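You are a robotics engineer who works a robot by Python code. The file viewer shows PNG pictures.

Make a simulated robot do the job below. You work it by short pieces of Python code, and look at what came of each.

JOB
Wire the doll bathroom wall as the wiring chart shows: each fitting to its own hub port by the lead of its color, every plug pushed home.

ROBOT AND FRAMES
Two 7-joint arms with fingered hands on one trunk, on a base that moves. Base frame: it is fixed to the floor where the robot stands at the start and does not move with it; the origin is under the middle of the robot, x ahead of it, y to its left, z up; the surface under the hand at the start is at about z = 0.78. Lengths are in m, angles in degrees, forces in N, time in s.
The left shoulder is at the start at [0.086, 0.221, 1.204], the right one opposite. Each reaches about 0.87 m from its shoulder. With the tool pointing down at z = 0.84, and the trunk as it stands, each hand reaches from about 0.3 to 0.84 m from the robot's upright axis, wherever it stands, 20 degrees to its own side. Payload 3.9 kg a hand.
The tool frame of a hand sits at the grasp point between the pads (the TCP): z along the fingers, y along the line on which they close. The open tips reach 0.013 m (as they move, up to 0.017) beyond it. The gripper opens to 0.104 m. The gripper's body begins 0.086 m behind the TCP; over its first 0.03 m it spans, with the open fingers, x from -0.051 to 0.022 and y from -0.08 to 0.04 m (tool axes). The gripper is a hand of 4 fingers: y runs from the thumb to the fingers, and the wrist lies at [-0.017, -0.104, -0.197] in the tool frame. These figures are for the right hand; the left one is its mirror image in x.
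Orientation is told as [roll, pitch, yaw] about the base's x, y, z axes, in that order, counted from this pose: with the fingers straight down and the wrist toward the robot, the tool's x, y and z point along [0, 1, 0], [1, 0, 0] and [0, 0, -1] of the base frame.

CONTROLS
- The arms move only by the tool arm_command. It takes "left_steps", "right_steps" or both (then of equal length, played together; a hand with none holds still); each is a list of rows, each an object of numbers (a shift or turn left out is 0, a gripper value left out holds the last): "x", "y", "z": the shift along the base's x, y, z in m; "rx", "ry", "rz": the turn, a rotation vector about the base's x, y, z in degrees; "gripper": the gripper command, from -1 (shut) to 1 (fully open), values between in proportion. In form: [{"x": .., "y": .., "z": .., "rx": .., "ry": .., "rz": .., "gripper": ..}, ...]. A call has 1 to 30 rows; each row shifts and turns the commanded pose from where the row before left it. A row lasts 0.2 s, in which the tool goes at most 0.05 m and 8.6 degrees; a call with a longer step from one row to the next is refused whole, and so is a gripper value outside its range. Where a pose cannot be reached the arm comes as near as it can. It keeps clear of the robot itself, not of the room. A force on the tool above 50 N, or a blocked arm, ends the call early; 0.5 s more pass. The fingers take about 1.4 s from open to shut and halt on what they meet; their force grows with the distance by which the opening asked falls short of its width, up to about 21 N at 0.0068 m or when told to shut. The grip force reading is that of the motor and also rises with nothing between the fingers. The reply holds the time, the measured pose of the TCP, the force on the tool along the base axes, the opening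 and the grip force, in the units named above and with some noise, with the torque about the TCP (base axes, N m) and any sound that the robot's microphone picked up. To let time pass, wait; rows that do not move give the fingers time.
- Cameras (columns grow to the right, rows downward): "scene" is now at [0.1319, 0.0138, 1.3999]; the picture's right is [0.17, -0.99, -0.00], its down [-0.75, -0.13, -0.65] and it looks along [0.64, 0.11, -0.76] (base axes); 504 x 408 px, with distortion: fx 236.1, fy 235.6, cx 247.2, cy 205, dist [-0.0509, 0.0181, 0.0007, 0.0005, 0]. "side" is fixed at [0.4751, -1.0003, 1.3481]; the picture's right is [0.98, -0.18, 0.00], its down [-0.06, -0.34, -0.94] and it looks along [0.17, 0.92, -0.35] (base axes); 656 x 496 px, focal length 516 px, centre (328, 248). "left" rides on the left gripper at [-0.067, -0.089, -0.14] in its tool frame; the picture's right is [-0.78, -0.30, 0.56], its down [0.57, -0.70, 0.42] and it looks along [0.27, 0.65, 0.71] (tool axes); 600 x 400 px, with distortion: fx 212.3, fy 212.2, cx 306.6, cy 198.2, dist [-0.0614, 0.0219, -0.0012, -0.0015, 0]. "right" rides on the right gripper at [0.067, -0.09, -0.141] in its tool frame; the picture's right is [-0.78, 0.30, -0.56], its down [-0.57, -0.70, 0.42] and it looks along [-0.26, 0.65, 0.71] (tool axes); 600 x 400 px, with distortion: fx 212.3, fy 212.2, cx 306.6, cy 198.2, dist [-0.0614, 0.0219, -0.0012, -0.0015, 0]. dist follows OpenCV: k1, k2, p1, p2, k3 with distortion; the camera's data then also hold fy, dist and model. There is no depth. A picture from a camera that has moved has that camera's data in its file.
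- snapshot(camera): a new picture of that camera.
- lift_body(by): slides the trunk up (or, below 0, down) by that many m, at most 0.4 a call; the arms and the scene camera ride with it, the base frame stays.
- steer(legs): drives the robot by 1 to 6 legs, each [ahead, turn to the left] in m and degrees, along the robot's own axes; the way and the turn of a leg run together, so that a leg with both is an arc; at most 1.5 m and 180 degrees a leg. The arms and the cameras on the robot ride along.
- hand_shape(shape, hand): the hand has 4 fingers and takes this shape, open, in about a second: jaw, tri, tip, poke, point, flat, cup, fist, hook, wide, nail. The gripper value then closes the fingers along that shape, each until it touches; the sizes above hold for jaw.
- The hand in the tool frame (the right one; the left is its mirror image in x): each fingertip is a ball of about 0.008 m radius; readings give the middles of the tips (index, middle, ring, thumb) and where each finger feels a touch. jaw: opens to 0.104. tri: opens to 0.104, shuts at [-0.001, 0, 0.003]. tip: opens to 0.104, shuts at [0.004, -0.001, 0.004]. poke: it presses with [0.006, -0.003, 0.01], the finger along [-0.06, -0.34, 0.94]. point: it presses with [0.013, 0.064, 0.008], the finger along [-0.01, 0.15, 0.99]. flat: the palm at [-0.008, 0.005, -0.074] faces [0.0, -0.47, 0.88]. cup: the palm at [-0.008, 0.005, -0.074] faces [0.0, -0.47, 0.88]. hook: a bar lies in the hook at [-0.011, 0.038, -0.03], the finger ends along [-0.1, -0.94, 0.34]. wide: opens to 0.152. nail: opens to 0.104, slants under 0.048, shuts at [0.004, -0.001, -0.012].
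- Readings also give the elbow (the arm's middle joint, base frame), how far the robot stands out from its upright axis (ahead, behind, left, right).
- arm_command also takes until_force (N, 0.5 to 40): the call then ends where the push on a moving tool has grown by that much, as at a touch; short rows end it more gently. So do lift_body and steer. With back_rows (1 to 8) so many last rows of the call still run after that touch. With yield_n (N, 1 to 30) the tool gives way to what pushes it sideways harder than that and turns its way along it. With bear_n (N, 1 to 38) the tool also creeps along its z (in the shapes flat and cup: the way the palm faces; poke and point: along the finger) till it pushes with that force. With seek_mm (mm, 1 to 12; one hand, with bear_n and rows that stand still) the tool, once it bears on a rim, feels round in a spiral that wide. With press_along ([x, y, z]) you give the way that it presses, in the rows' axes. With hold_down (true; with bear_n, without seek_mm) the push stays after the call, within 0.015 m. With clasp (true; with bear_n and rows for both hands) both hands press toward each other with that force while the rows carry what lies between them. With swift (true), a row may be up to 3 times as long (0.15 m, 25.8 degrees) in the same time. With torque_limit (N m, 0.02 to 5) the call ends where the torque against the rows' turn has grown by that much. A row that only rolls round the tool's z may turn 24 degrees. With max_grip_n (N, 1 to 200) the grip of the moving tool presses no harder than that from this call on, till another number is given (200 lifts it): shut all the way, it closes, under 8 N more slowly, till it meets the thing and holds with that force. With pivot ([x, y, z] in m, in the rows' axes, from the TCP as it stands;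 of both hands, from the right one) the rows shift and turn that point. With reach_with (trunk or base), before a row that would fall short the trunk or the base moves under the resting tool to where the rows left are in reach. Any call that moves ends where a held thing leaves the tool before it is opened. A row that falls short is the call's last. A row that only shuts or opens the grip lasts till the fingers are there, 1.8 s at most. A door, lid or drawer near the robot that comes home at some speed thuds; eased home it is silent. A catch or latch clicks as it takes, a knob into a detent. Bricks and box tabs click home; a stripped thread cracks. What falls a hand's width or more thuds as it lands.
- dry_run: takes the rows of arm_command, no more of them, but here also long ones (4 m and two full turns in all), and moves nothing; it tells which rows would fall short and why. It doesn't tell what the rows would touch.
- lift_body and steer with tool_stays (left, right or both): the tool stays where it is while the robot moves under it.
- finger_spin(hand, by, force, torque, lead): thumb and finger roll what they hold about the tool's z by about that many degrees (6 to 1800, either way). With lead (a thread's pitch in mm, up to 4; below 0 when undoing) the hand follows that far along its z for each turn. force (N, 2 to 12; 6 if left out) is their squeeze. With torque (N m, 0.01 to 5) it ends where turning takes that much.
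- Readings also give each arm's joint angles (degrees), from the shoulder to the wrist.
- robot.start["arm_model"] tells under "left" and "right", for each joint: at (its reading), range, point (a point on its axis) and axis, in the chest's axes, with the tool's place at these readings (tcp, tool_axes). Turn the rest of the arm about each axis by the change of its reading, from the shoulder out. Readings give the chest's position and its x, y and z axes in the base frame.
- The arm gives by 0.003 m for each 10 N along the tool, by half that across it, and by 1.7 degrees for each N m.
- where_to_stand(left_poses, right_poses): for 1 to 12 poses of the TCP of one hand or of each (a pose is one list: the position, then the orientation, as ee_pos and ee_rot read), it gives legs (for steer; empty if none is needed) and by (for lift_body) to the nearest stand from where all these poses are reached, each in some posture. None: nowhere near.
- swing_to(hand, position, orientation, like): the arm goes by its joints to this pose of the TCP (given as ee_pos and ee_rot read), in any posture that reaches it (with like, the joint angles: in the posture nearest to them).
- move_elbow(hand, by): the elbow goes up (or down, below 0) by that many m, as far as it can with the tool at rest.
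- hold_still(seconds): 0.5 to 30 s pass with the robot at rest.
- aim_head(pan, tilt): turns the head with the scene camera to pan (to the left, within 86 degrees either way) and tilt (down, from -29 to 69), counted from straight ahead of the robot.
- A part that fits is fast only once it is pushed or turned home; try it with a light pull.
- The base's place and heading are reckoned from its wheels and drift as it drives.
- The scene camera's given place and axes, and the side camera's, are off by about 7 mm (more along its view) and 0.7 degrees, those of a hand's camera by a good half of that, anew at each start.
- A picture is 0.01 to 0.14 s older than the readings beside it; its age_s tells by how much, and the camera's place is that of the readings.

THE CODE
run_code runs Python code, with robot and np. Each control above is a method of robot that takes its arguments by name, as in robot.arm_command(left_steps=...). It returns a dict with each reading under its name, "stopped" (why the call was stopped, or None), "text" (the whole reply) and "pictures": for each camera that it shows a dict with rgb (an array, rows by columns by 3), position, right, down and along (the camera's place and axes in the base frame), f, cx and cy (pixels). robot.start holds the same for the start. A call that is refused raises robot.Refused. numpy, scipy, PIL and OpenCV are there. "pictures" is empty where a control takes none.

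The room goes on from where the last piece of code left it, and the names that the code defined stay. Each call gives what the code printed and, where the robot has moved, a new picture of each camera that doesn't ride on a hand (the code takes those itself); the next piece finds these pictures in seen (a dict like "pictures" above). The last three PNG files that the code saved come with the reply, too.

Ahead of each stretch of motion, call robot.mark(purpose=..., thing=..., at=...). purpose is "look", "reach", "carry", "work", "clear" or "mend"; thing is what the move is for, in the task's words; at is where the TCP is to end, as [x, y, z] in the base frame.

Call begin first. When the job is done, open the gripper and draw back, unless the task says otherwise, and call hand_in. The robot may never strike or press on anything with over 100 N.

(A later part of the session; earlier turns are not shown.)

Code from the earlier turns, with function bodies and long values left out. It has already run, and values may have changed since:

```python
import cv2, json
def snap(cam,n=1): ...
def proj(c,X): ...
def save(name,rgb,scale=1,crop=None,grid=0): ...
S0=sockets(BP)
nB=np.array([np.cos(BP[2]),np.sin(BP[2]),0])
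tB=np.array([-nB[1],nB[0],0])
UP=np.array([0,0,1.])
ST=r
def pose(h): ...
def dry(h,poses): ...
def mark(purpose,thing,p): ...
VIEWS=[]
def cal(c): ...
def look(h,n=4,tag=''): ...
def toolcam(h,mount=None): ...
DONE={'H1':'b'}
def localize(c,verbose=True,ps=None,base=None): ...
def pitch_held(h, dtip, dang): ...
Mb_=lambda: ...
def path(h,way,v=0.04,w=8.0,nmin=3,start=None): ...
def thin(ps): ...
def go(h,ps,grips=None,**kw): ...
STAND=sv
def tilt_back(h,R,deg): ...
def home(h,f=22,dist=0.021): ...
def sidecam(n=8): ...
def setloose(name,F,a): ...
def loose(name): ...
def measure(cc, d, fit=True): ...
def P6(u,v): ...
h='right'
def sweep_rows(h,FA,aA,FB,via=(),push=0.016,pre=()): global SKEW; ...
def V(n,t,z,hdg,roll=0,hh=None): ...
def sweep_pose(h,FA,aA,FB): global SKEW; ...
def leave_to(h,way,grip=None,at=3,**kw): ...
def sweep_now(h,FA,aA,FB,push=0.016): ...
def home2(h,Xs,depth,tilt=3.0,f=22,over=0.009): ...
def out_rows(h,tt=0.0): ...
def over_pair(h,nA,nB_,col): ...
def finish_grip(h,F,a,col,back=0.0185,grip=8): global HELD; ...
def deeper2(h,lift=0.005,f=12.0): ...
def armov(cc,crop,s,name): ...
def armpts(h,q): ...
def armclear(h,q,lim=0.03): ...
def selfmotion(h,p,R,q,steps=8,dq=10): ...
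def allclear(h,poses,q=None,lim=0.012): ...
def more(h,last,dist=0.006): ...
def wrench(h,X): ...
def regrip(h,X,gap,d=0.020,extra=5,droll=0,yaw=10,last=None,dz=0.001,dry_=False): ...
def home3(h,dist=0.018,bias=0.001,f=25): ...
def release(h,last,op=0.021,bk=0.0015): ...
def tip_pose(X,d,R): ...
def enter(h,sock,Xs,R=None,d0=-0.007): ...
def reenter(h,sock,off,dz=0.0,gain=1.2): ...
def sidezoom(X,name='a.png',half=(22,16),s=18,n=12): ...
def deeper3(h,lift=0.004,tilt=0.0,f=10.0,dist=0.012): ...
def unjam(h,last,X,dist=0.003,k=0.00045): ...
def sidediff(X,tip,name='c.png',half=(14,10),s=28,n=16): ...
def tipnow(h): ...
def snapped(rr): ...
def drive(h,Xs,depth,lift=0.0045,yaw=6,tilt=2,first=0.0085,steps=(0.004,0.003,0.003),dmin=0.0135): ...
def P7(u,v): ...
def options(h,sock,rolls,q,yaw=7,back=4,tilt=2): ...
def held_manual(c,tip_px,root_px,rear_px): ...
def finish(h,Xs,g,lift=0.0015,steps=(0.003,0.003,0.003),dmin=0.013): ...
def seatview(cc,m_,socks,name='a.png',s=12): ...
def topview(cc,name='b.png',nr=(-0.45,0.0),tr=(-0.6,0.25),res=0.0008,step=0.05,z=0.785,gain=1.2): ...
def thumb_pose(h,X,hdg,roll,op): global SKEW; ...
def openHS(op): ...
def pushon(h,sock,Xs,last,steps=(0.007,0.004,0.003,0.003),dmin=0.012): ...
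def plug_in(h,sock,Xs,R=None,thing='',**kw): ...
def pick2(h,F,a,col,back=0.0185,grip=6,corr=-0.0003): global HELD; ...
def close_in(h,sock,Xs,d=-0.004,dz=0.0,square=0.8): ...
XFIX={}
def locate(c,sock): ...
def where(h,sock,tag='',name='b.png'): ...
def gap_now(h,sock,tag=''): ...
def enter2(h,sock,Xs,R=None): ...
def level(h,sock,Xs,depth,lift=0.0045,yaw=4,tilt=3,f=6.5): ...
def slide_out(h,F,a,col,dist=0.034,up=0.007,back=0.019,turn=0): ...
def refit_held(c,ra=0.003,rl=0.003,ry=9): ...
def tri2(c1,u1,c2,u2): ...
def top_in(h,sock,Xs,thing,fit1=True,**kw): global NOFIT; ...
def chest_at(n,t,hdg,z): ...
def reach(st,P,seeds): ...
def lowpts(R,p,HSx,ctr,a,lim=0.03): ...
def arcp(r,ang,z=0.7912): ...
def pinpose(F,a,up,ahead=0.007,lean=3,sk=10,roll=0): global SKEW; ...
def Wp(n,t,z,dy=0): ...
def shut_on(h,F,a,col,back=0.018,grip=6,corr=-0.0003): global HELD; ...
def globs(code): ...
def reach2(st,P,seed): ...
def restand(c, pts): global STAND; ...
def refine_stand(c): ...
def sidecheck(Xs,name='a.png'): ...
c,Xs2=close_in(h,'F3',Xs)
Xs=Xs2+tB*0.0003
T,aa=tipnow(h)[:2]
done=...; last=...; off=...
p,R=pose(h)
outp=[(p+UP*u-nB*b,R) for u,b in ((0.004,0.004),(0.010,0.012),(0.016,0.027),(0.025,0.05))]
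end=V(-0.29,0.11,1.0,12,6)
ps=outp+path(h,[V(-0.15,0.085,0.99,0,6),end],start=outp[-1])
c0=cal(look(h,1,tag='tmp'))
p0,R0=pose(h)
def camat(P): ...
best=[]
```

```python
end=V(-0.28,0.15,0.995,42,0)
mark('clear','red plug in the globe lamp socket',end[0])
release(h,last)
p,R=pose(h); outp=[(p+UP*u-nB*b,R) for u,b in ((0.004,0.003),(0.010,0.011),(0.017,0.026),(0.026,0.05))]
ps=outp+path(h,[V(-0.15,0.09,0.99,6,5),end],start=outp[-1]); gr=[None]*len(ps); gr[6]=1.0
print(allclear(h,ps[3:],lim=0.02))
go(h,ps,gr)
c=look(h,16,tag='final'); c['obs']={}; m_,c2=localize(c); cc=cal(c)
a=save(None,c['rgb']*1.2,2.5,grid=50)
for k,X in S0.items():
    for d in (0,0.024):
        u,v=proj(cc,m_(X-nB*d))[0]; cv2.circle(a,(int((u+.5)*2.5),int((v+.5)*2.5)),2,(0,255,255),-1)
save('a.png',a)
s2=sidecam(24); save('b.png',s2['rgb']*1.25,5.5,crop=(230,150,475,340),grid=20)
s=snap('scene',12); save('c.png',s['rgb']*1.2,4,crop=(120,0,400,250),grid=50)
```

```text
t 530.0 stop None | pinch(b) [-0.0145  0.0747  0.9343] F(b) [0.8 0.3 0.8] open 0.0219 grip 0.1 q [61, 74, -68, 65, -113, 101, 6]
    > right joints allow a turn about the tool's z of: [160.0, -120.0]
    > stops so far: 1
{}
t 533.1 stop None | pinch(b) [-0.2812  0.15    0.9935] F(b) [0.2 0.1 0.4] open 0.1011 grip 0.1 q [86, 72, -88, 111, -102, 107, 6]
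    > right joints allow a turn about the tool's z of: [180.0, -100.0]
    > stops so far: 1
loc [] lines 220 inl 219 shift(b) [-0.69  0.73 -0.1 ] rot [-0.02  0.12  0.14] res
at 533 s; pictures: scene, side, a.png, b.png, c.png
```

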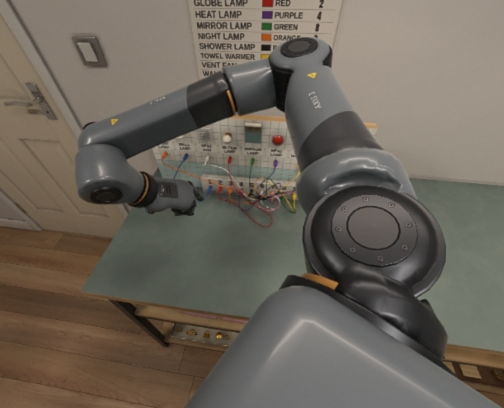

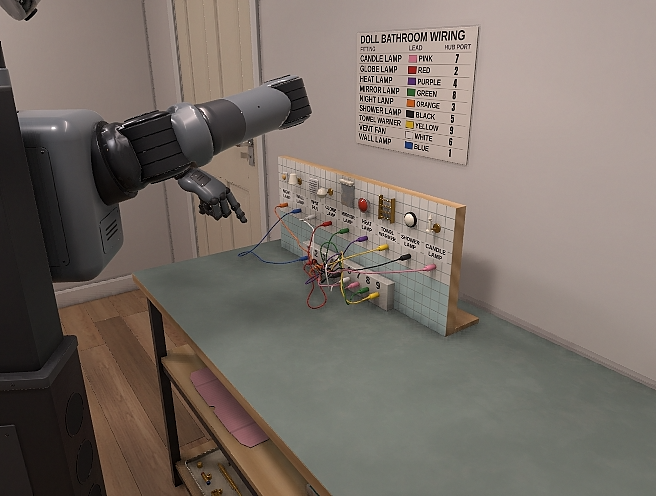

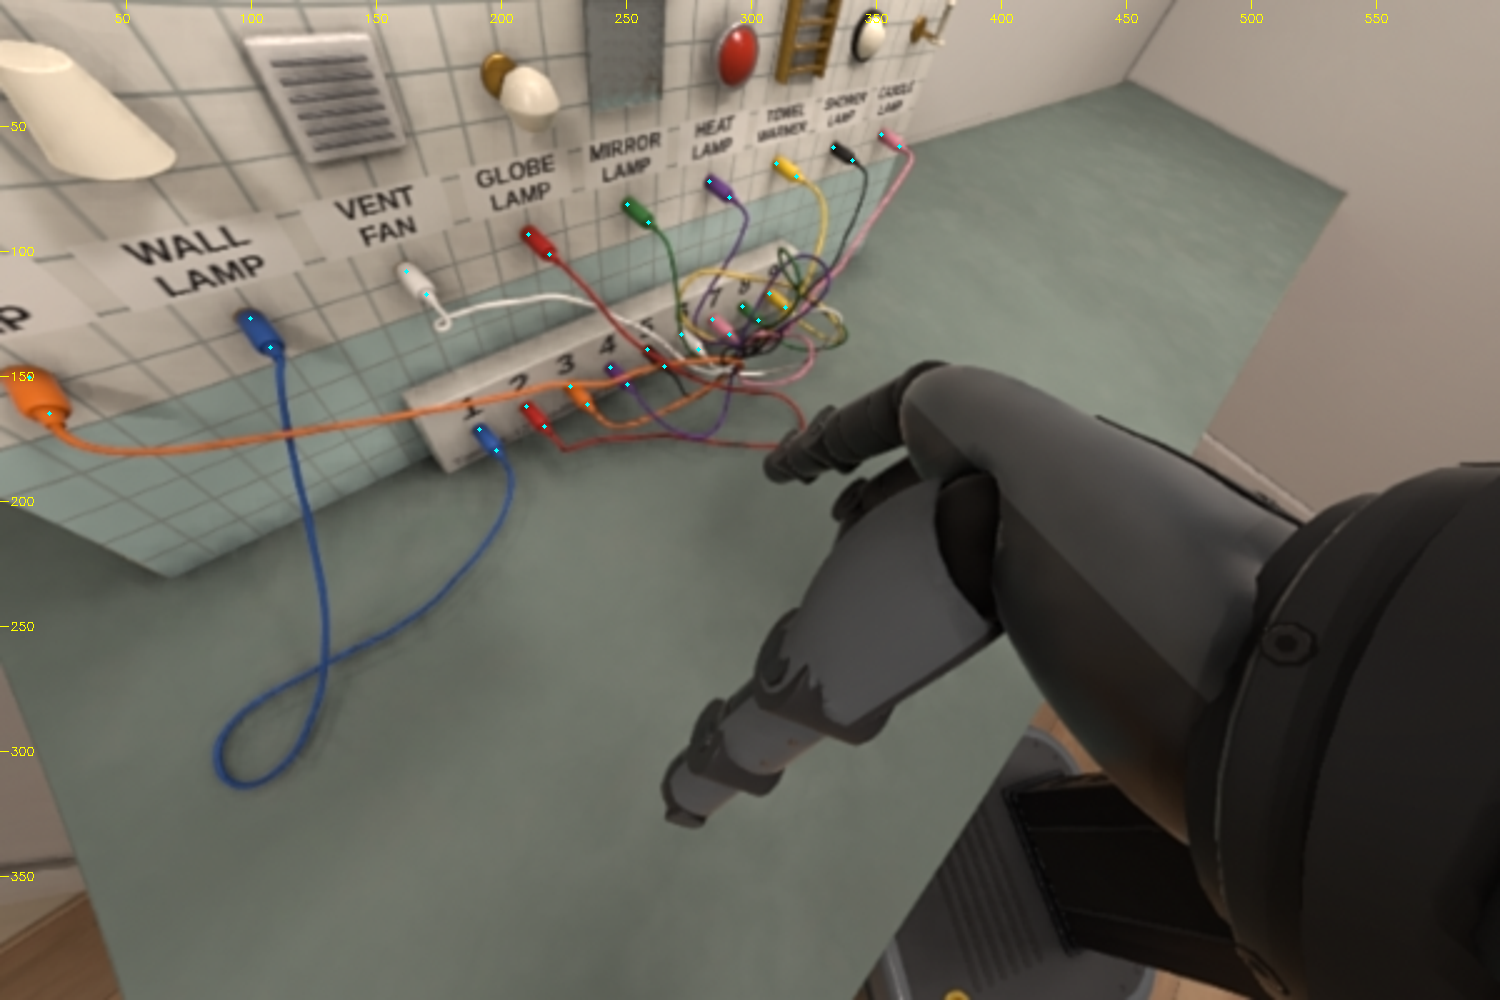

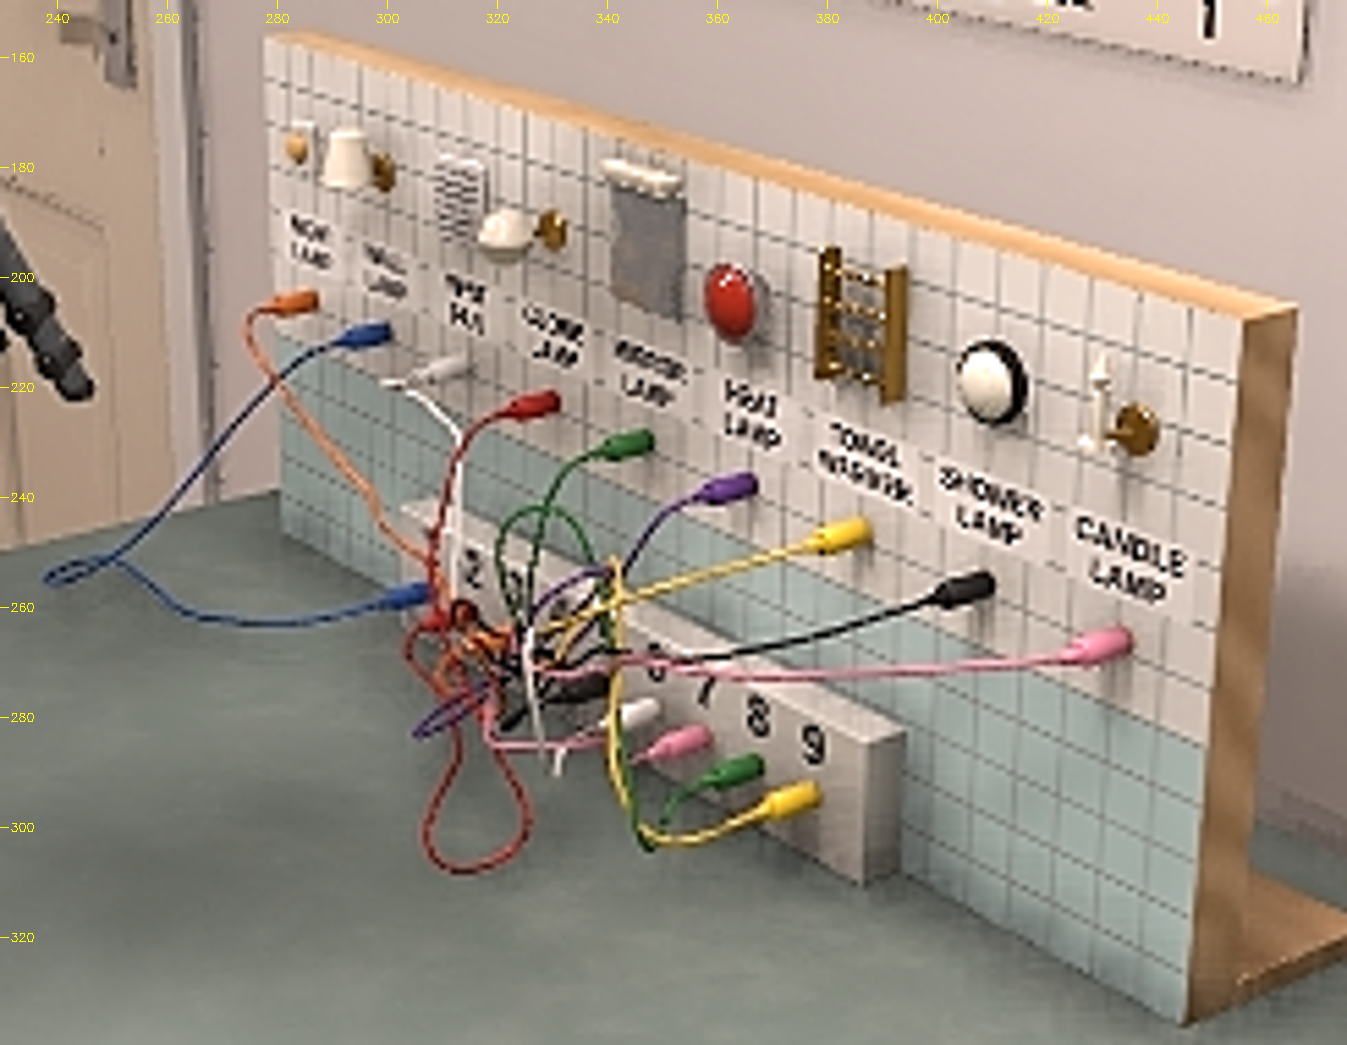

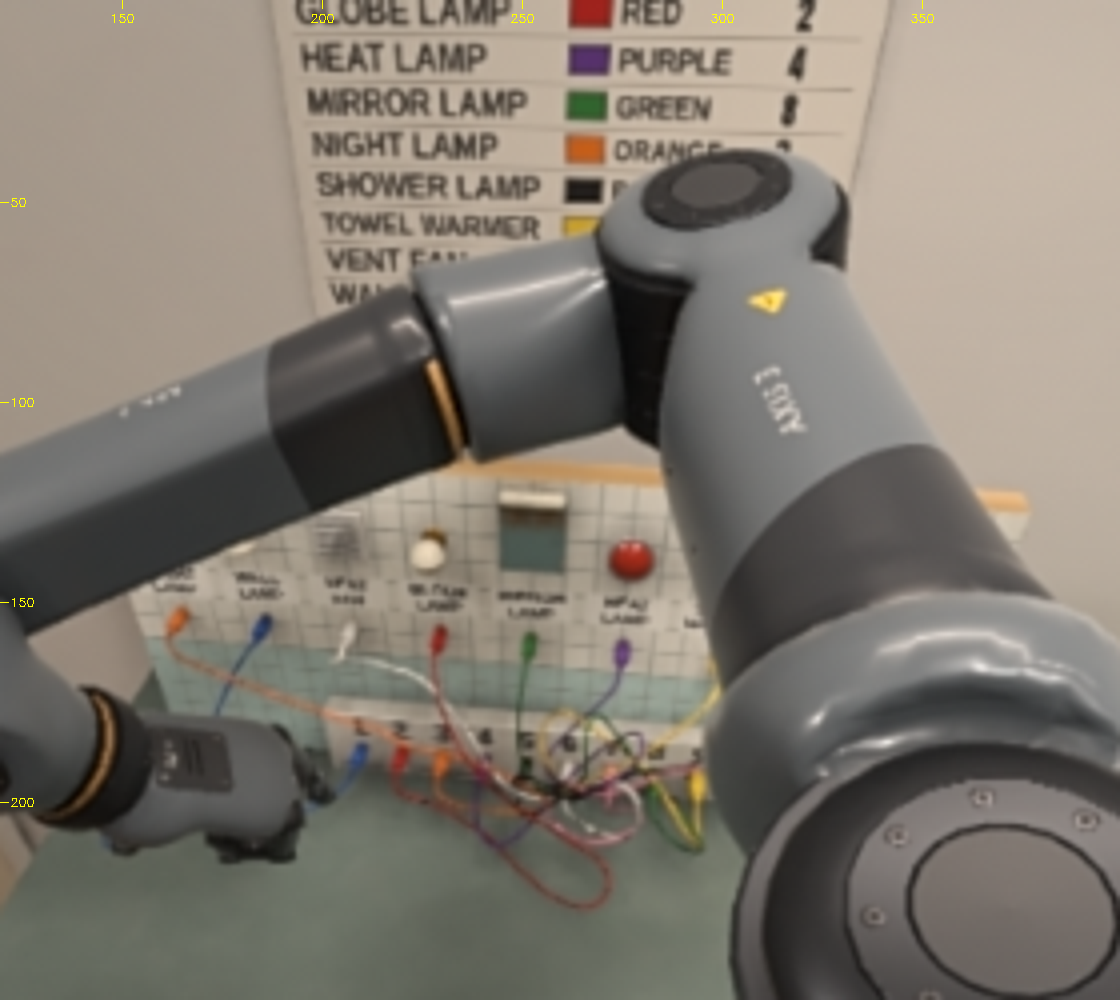

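```python
def seatgrid(cv,names,half=(22,16),s=7):
    cc=cal(cv); cv['obs']={}; m_,_=localize(cv,False); ims=[]
    for k in names:
        X=m_(S0[k]); u,v=proj(cc,X-nB*0.012)[0]; u=min(max(u,half[0]+1),598-half[0]); v=min(max(v,half[1]+1),398-half[1])
        crop=(int(u)-half[0],int(v)-half[1],int(u)+half[0],int(v)+half[1]); a=save(None,cv['rgb']*1.25,s,crop).copy()
        for d in (0,0.024):
            for th in np.linspace(0,2*np.pi,14,endpoint=False):
                uu,vv=proj(cc,X-nB*d+0.006*(np.cos(th)*tB+np.sin(th)*UP))[0]; cv2.circle(a,(int((uu-crop[0]+.5)*s),int((vv-crop[1]+.5)*s)),1,(0,255,255),-1)
        cv2.putText(a,k,(4,16),0,0.6,(255,255,0),2); ims.append(a)
    return np.vstack([np.hstack(ims[i:i+3]) for i in range(0,9,3)])
save('a.png',seatgrid(c,['F%d'%i for i in range(9)],half=(26,20),s=6))
save('b.png',seatgrid(c,['H%d'%i for i in range(1,10)],half=(16,13),s=10))
cv=[v for v in VIEWS if v.get('tag')=='F3 pre'][0]; st_=STAND
save('c.png',seatgrid(cv,['H%d'%i for i in range(1,10)],half=(22,14),s=8))
print(DONE, ST['left_opening'],ST['right_opening'])
```

```text
{'H1': 'b', 'F1': 'b', 'H2': 'r', 'H3': 'o', 'H4': 'u', 'H5': 'k', 'H6': 'w', 'H7': 'p', 'H8': 'g', 'H9': 'y', 'F4': 'g', 'F5': 'u', 'F6': 'y', 'F7': 'k', 'F8': 'p', 'F2': 'w', 'F0': 'o', 'F3': 'r'} 0.0231 0.1011
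at 533 s; pictures: a.png, b.png, c.png
```

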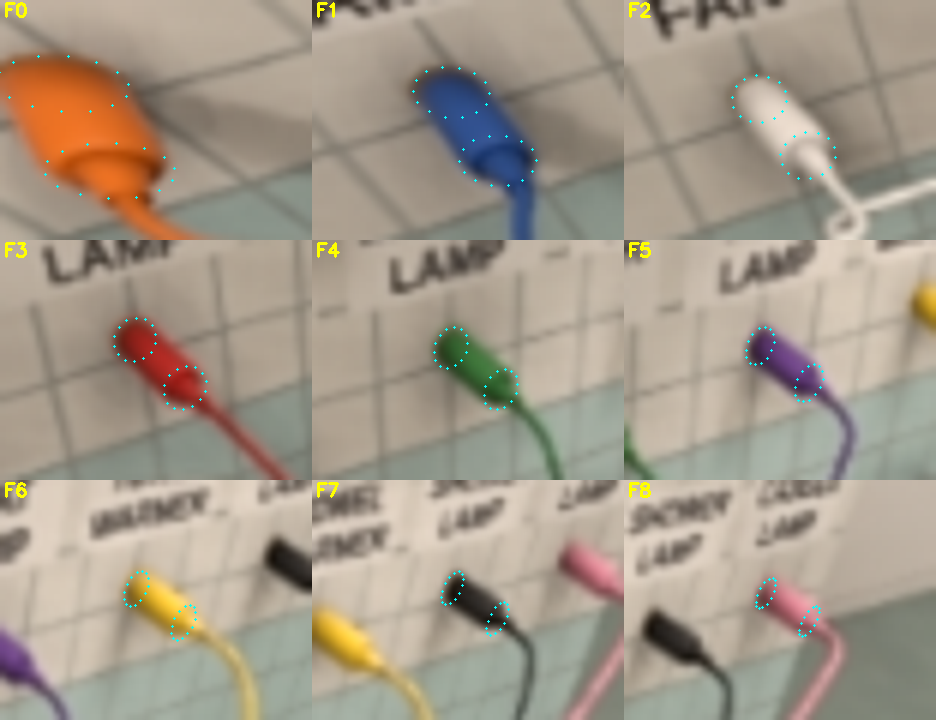

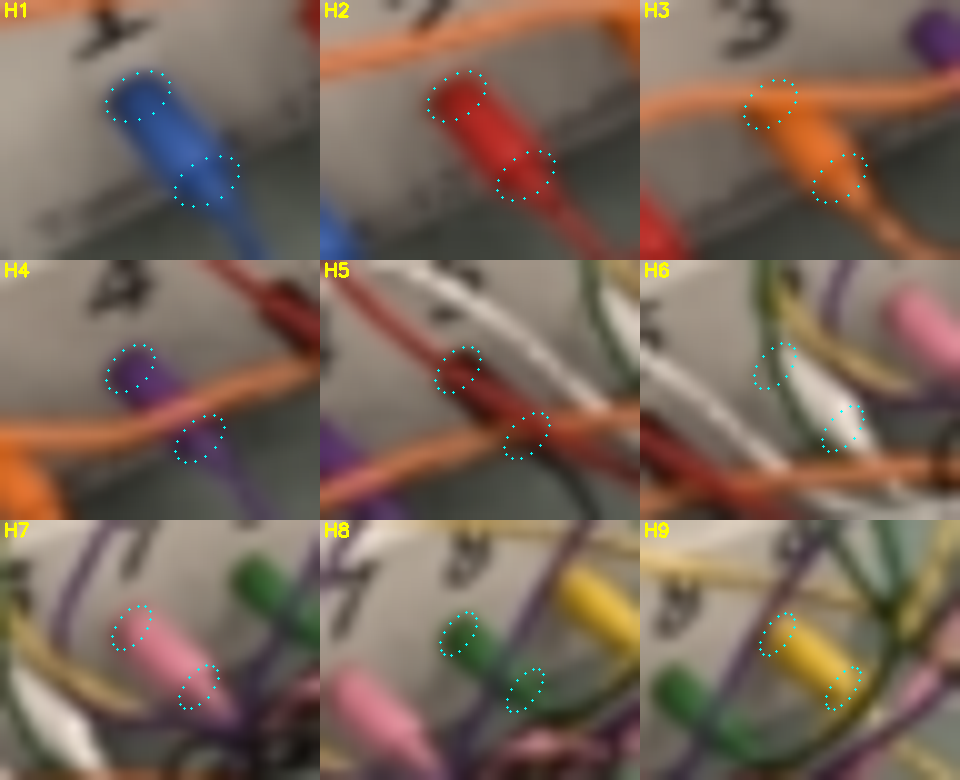

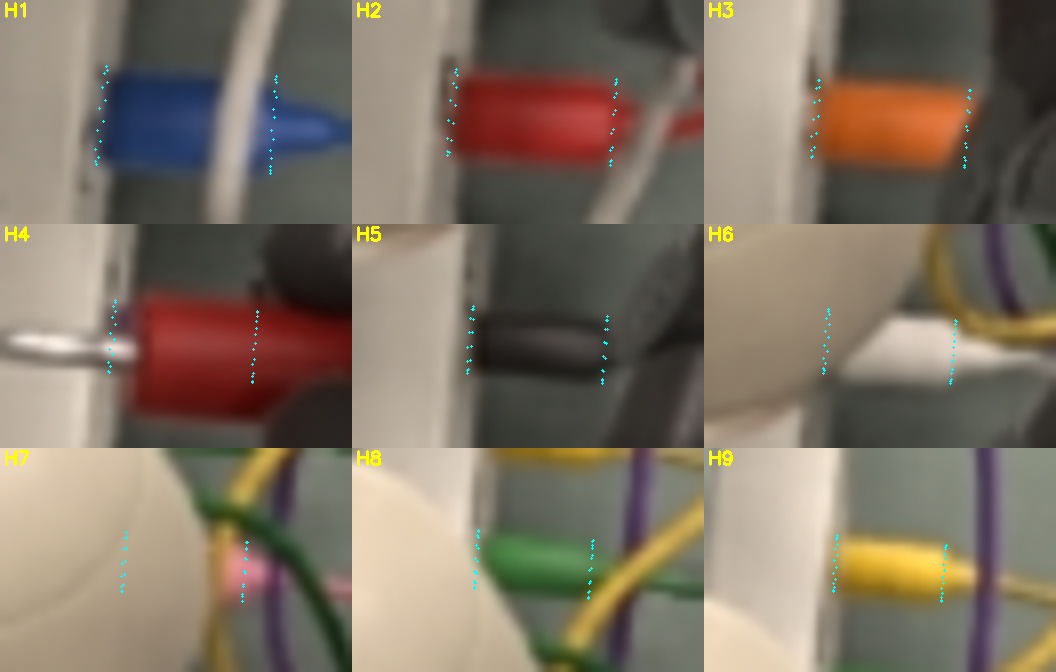

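Request:
hand_in()

```text
Handed in.
```

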